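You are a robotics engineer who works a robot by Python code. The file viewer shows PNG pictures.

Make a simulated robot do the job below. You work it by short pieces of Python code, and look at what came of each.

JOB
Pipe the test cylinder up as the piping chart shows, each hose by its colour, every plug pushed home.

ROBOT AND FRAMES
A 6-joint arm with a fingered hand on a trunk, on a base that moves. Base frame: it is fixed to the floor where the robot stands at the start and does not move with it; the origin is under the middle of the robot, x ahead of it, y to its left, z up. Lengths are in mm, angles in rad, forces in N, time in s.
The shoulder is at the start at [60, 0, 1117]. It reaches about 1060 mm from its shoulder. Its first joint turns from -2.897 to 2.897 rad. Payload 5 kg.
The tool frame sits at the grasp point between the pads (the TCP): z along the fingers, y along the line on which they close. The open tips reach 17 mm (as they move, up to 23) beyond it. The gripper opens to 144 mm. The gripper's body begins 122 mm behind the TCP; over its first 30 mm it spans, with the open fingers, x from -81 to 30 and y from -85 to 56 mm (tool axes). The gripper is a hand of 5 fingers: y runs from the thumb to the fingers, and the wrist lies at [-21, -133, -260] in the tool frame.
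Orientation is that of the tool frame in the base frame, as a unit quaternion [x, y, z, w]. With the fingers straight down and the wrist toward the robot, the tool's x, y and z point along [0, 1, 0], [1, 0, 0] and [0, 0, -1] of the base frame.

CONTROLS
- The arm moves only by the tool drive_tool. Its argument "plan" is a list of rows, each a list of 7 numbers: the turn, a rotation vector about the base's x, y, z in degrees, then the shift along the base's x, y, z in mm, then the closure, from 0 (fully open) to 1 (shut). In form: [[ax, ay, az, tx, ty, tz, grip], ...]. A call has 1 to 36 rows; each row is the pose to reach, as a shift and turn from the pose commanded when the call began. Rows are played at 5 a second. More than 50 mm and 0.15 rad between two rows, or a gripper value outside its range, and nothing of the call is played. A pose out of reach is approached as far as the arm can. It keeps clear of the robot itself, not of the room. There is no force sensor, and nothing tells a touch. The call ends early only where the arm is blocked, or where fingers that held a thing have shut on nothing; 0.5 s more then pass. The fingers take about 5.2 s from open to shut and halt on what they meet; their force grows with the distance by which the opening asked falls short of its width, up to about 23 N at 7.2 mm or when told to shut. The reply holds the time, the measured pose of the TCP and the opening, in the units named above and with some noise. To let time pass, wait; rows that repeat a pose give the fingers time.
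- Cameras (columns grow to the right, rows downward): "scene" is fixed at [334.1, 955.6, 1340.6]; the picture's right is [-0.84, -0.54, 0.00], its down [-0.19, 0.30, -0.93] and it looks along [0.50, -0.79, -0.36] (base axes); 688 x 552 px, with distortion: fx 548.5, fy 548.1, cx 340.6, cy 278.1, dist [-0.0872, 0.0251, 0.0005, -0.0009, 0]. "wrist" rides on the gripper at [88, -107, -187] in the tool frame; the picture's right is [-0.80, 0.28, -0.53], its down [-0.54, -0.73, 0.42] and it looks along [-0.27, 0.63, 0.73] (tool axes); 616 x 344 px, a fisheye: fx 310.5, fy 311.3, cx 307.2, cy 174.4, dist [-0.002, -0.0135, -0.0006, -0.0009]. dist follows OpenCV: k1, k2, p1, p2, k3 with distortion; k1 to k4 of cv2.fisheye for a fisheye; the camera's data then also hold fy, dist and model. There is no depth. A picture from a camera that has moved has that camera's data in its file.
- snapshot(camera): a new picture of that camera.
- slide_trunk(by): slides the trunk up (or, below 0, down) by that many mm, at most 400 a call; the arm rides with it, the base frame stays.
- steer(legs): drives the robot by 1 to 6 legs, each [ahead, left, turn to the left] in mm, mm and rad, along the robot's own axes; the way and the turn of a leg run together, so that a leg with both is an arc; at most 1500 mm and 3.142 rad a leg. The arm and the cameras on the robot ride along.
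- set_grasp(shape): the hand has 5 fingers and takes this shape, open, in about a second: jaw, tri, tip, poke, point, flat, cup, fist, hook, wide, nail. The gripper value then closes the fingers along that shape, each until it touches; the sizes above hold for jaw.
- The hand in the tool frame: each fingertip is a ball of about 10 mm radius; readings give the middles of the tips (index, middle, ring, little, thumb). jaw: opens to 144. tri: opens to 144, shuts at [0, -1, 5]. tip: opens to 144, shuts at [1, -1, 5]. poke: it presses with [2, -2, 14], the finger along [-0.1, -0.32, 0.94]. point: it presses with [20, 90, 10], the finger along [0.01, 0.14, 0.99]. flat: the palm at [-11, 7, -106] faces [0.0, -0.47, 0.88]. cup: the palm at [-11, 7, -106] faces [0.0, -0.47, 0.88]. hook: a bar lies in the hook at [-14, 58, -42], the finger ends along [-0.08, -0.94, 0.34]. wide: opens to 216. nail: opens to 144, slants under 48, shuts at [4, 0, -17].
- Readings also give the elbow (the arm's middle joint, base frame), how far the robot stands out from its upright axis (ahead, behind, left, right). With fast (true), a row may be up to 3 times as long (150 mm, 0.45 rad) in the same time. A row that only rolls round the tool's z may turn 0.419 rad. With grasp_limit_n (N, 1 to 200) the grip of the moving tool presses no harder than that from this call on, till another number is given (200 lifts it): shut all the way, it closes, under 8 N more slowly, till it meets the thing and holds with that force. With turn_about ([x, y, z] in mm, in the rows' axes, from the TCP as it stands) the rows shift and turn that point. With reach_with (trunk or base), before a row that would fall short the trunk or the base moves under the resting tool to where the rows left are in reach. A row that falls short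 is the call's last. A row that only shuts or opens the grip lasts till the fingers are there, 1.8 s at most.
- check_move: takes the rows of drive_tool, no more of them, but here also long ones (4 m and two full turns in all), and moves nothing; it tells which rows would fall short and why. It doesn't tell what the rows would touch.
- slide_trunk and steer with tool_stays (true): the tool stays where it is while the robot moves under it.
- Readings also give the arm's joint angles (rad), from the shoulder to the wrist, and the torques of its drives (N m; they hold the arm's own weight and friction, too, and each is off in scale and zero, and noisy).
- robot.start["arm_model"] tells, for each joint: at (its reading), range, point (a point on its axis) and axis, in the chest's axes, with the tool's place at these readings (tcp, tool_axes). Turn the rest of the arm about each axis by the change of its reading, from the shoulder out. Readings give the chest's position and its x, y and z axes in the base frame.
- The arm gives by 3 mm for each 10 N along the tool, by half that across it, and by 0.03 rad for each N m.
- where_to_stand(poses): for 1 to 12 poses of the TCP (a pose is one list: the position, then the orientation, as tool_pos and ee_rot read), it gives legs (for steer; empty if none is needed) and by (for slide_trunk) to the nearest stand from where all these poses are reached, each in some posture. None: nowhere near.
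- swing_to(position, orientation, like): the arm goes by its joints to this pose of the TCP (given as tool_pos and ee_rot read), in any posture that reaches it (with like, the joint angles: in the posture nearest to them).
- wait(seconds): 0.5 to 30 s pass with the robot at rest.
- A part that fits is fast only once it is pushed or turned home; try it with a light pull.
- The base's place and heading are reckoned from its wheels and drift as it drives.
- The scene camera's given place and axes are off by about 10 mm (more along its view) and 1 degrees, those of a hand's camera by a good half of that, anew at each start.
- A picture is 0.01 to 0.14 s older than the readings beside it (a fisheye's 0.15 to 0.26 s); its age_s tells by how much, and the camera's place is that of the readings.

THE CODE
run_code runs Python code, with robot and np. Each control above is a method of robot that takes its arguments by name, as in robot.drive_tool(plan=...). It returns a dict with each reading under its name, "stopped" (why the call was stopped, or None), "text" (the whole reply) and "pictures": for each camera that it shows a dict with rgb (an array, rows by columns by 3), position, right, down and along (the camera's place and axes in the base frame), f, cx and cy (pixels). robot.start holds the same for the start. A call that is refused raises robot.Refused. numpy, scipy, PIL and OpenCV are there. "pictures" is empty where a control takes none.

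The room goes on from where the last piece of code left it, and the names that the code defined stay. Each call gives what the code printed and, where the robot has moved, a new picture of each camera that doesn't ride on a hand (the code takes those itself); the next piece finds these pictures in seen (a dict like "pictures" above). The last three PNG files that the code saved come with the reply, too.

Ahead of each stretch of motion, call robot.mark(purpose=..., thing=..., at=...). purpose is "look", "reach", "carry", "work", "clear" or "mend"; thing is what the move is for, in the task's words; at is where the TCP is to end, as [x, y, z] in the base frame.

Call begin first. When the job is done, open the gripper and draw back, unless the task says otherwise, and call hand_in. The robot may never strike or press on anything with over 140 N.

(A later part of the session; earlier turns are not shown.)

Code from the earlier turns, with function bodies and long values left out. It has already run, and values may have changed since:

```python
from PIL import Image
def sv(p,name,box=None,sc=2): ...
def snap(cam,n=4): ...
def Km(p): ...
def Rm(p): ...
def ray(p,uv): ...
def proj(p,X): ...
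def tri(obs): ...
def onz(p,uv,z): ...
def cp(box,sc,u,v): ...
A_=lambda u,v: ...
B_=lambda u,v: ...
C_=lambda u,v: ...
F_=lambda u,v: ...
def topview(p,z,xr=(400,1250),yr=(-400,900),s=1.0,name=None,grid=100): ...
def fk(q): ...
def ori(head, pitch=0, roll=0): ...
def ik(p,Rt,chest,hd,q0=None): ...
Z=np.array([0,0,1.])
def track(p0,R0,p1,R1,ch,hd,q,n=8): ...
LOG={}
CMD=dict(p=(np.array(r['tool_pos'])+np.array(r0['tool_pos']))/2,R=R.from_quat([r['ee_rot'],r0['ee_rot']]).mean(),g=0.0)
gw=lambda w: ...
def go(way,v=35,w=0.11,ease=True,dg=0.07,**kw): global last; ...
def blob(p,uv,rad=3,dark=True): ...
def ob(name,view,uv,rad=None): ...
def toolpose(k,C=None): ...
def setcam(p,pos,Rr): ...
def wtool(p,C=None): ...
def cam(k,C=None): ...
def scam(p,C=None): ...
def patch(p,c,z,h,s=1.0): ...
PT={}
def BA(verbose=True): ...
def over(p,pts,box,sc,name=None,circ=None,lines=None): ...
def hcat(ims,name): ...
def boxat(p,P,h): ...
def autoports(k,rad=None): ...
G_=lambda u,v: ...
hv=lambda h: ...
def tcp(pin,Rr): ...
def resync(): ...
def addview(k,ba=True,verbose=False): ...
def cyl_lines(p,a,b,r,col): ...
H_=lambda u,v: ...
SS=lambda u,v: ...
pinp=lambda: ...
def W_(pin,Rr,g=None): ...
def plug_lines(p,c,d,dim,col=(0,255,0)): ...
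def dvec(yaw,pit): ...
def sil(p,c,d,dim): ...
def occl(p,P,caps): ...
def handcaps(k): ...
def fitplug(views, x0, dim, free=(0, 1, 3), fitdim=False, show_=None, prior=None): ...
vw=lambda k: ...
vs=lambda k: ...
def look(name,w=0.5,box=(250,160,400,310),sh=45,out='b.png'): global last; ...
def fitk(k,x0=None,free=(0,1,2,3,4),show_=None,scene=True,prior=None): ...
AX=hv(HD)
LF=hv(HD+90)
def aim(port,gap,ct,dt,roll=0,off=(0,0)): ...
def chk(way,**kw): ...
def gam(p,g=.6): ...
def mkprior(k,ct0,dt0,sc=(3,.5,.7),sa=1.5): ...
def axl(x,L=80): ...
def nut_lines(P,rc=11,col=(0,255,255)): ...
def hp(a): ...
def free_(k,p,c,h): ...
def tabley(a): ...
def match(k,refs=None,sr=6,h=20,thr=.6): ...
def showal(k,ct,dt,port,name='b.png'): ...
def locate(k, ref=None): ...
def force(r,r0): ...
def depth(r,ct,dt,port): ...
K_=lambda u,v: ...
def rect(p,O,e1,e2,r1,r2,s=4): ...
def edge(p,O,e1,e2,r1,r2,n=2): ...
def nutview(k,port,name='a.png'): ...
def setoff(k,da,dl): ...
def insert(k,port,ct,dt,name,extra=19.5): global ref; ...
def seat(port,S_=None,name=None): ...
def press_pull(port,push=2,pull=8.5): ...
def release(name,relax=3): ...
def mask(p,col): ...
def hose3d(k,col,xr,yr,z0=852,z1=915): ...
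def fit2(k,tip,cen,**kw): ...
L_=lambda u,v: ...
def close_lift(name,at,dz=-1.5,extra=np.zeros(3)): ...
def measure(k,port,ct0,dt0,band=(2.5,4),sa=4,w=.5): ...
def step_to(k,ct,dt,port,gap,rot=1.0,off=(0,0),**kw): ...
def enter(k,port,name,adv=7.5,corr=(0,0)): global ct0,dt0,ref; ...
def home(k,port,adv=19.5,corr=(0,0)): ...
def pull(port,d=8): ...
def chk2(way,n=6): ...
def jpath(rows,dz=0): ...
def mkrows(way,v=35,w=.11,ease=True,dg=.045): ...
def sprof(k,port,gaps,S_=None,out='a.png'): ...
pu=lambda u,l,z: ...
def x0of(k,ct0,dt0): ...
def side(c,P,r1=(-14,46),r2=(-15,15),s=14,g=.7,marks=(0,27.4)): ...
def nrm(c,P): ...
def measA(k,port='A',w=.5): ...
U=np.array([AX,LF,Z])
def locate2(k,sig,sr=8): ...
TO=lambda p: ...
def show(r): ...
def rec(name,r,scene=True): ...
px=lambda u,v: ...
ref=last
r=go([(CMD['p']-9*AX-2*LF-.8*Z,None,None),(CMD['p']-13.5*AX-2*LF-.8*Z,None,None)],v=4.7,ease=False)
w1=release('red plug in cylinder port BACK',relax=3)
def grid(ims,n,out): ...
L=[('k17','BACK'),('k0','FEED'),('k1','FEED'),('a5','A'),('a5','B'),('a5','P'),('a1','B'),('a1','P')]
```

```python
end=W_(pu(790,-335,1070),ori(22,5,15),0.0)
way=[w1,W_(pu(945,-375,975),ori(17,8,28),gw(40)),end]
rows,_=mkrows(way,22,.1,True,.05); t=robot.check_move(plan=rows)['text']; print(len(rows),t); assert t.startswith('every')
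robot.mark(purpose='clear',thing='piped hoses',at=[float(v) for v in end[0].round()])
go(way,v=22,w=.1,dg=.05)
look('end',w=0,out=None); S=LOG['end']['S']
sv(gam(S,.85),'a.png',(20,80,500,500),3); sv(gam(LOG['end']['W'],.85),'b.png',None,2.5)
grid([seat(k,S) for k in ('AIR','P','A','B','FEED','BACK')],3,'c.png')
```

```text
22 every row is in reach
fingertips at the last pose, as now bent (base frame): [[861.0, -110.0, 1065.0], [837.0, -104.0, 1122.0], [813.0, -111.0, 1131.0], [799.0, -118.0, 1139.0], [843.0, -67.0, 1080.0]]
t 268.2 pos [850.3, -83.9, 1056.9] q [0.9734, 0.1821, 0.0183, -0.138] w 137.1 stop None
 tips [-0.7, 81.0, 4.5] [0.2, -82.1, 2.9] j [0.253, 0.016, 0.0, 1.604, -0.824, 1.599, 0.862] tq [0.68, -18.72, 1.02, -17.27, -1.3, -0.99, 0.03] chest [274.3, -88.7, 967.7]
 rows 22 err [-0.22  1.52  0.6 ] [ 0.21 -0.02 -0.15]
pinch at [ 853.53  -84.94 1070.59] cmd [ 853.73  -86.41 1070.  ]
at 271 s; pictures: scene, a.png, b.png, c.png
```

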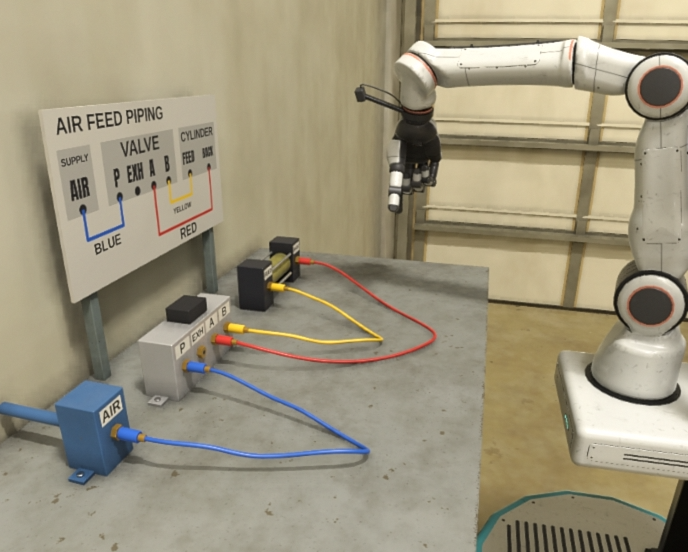

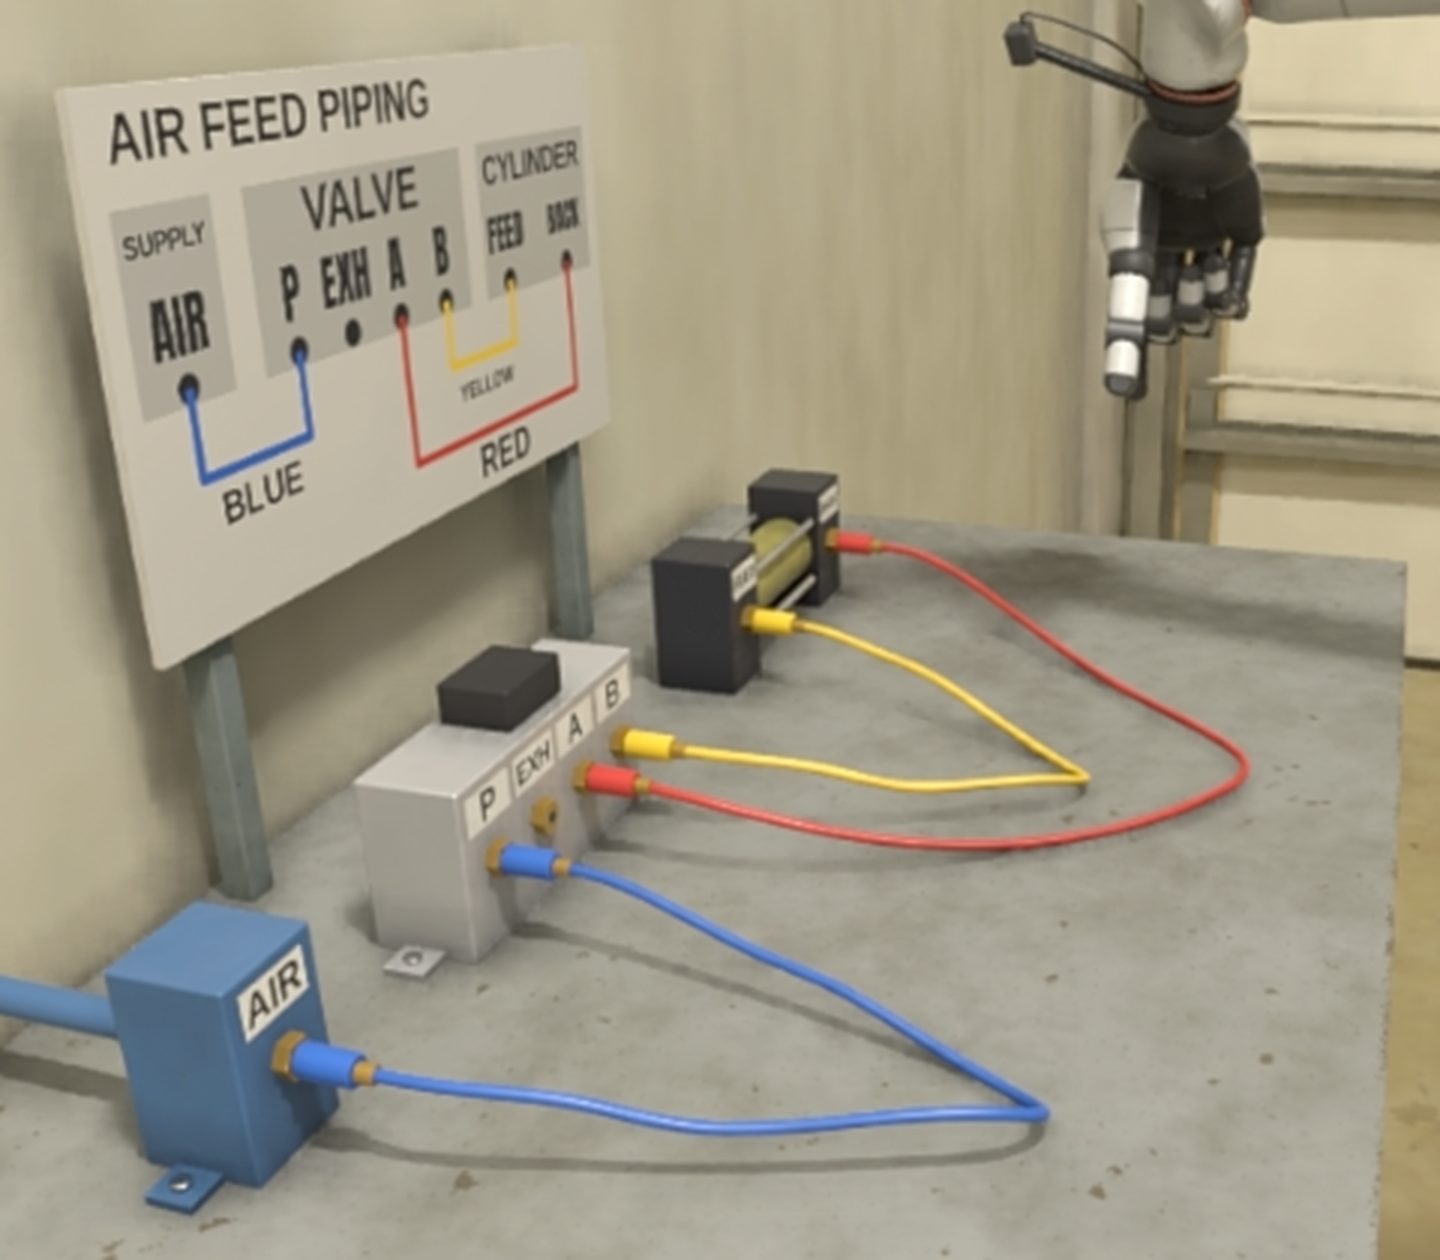

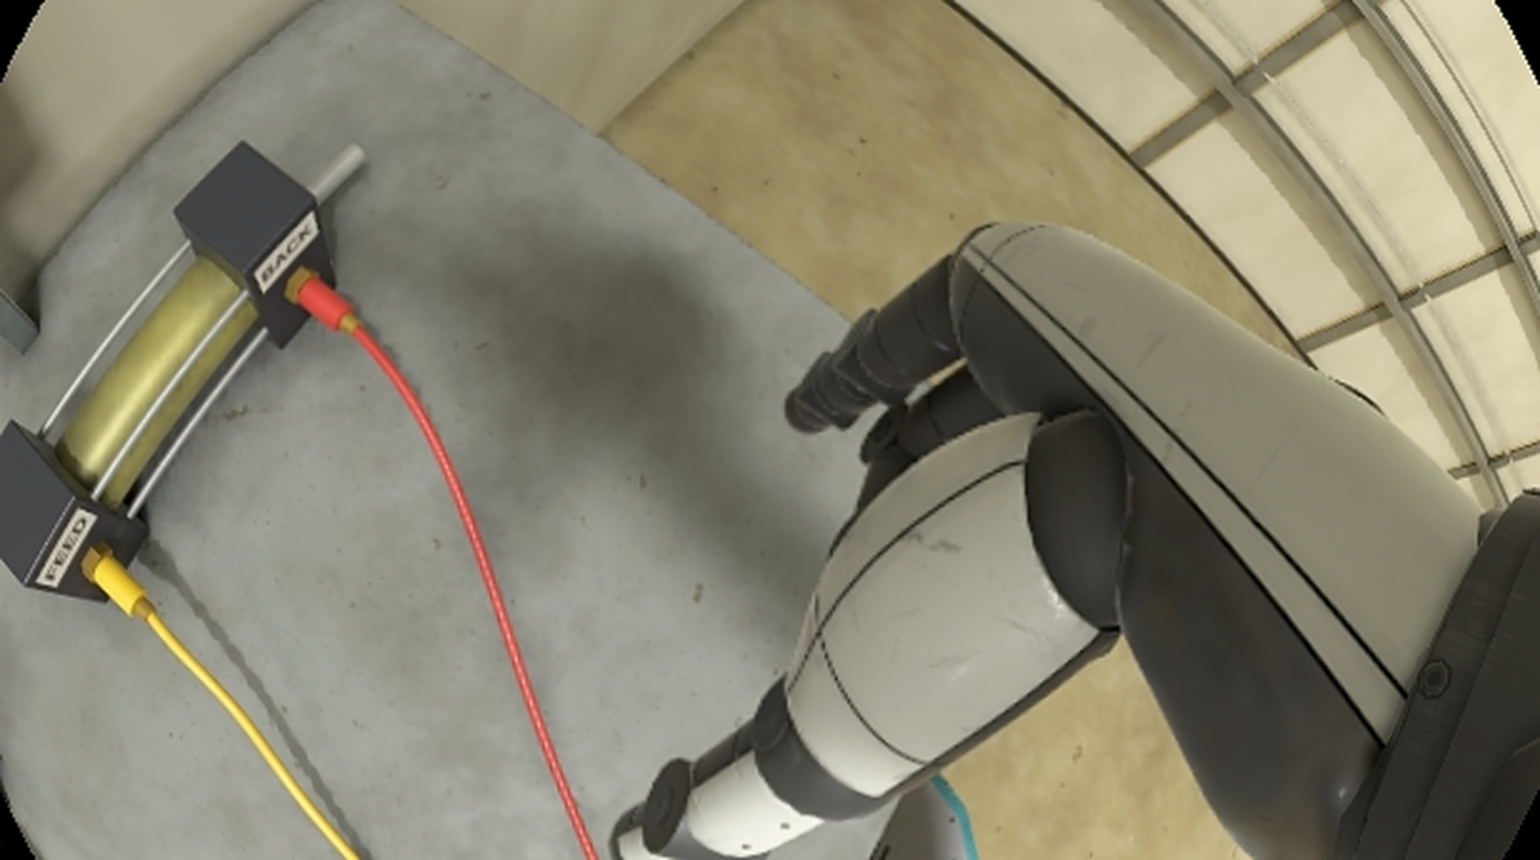

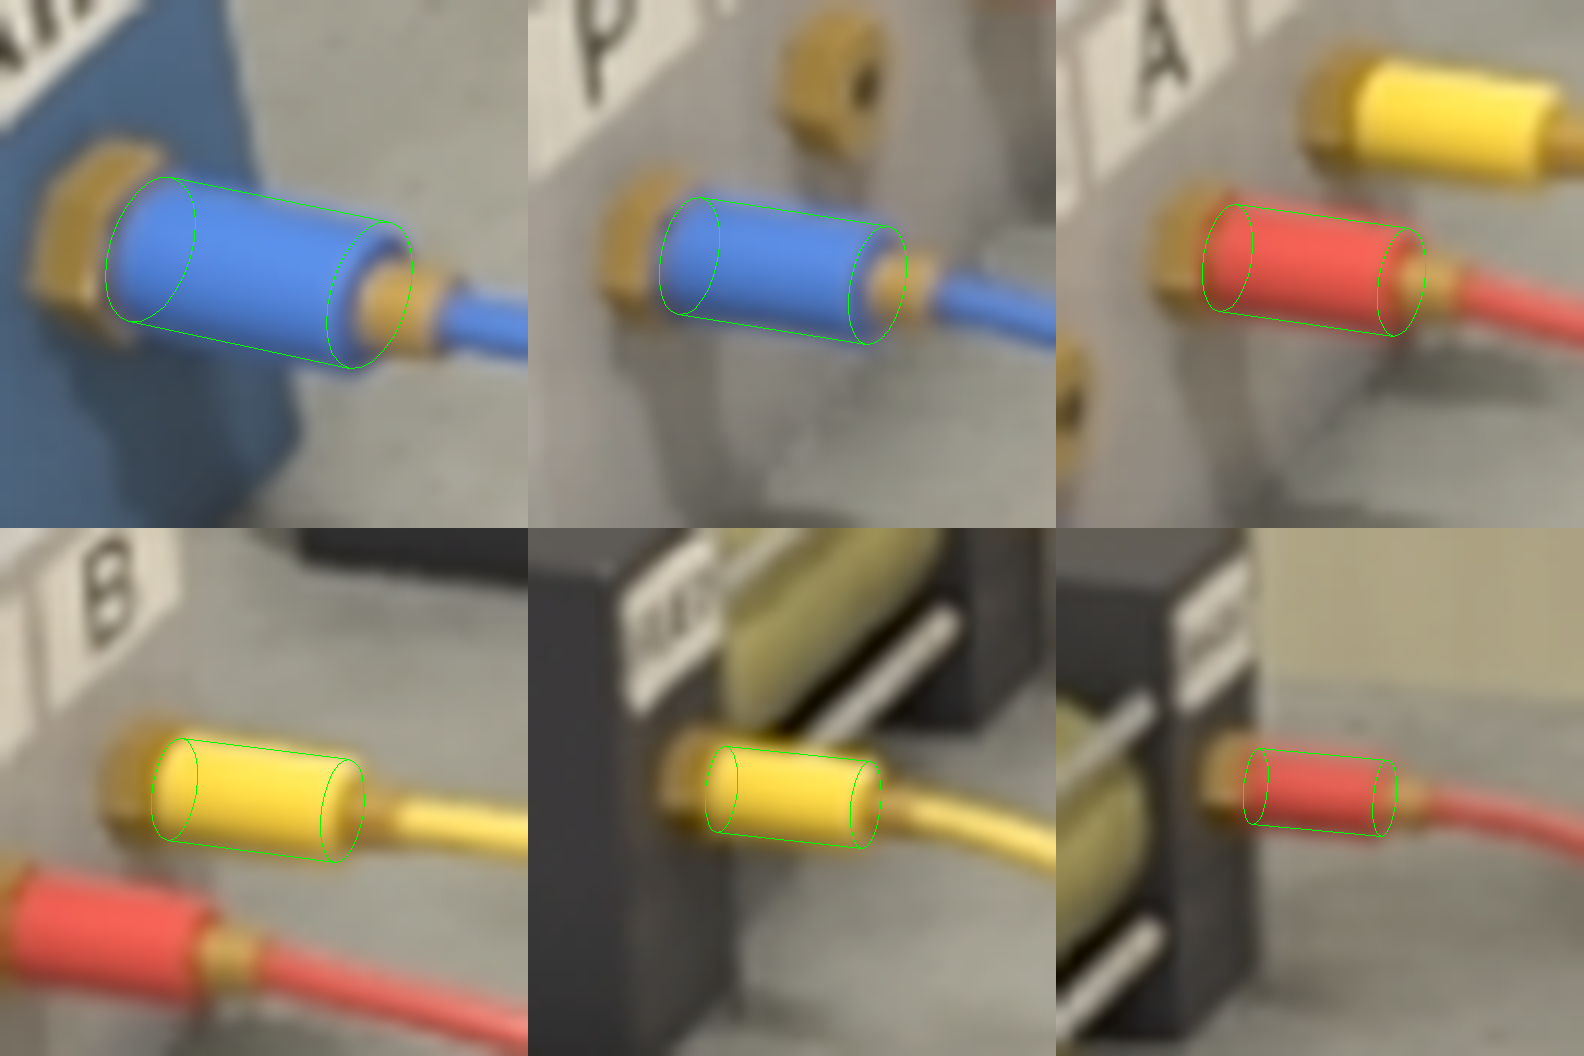

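Request:
hand_in()

```text
Handed in.
```

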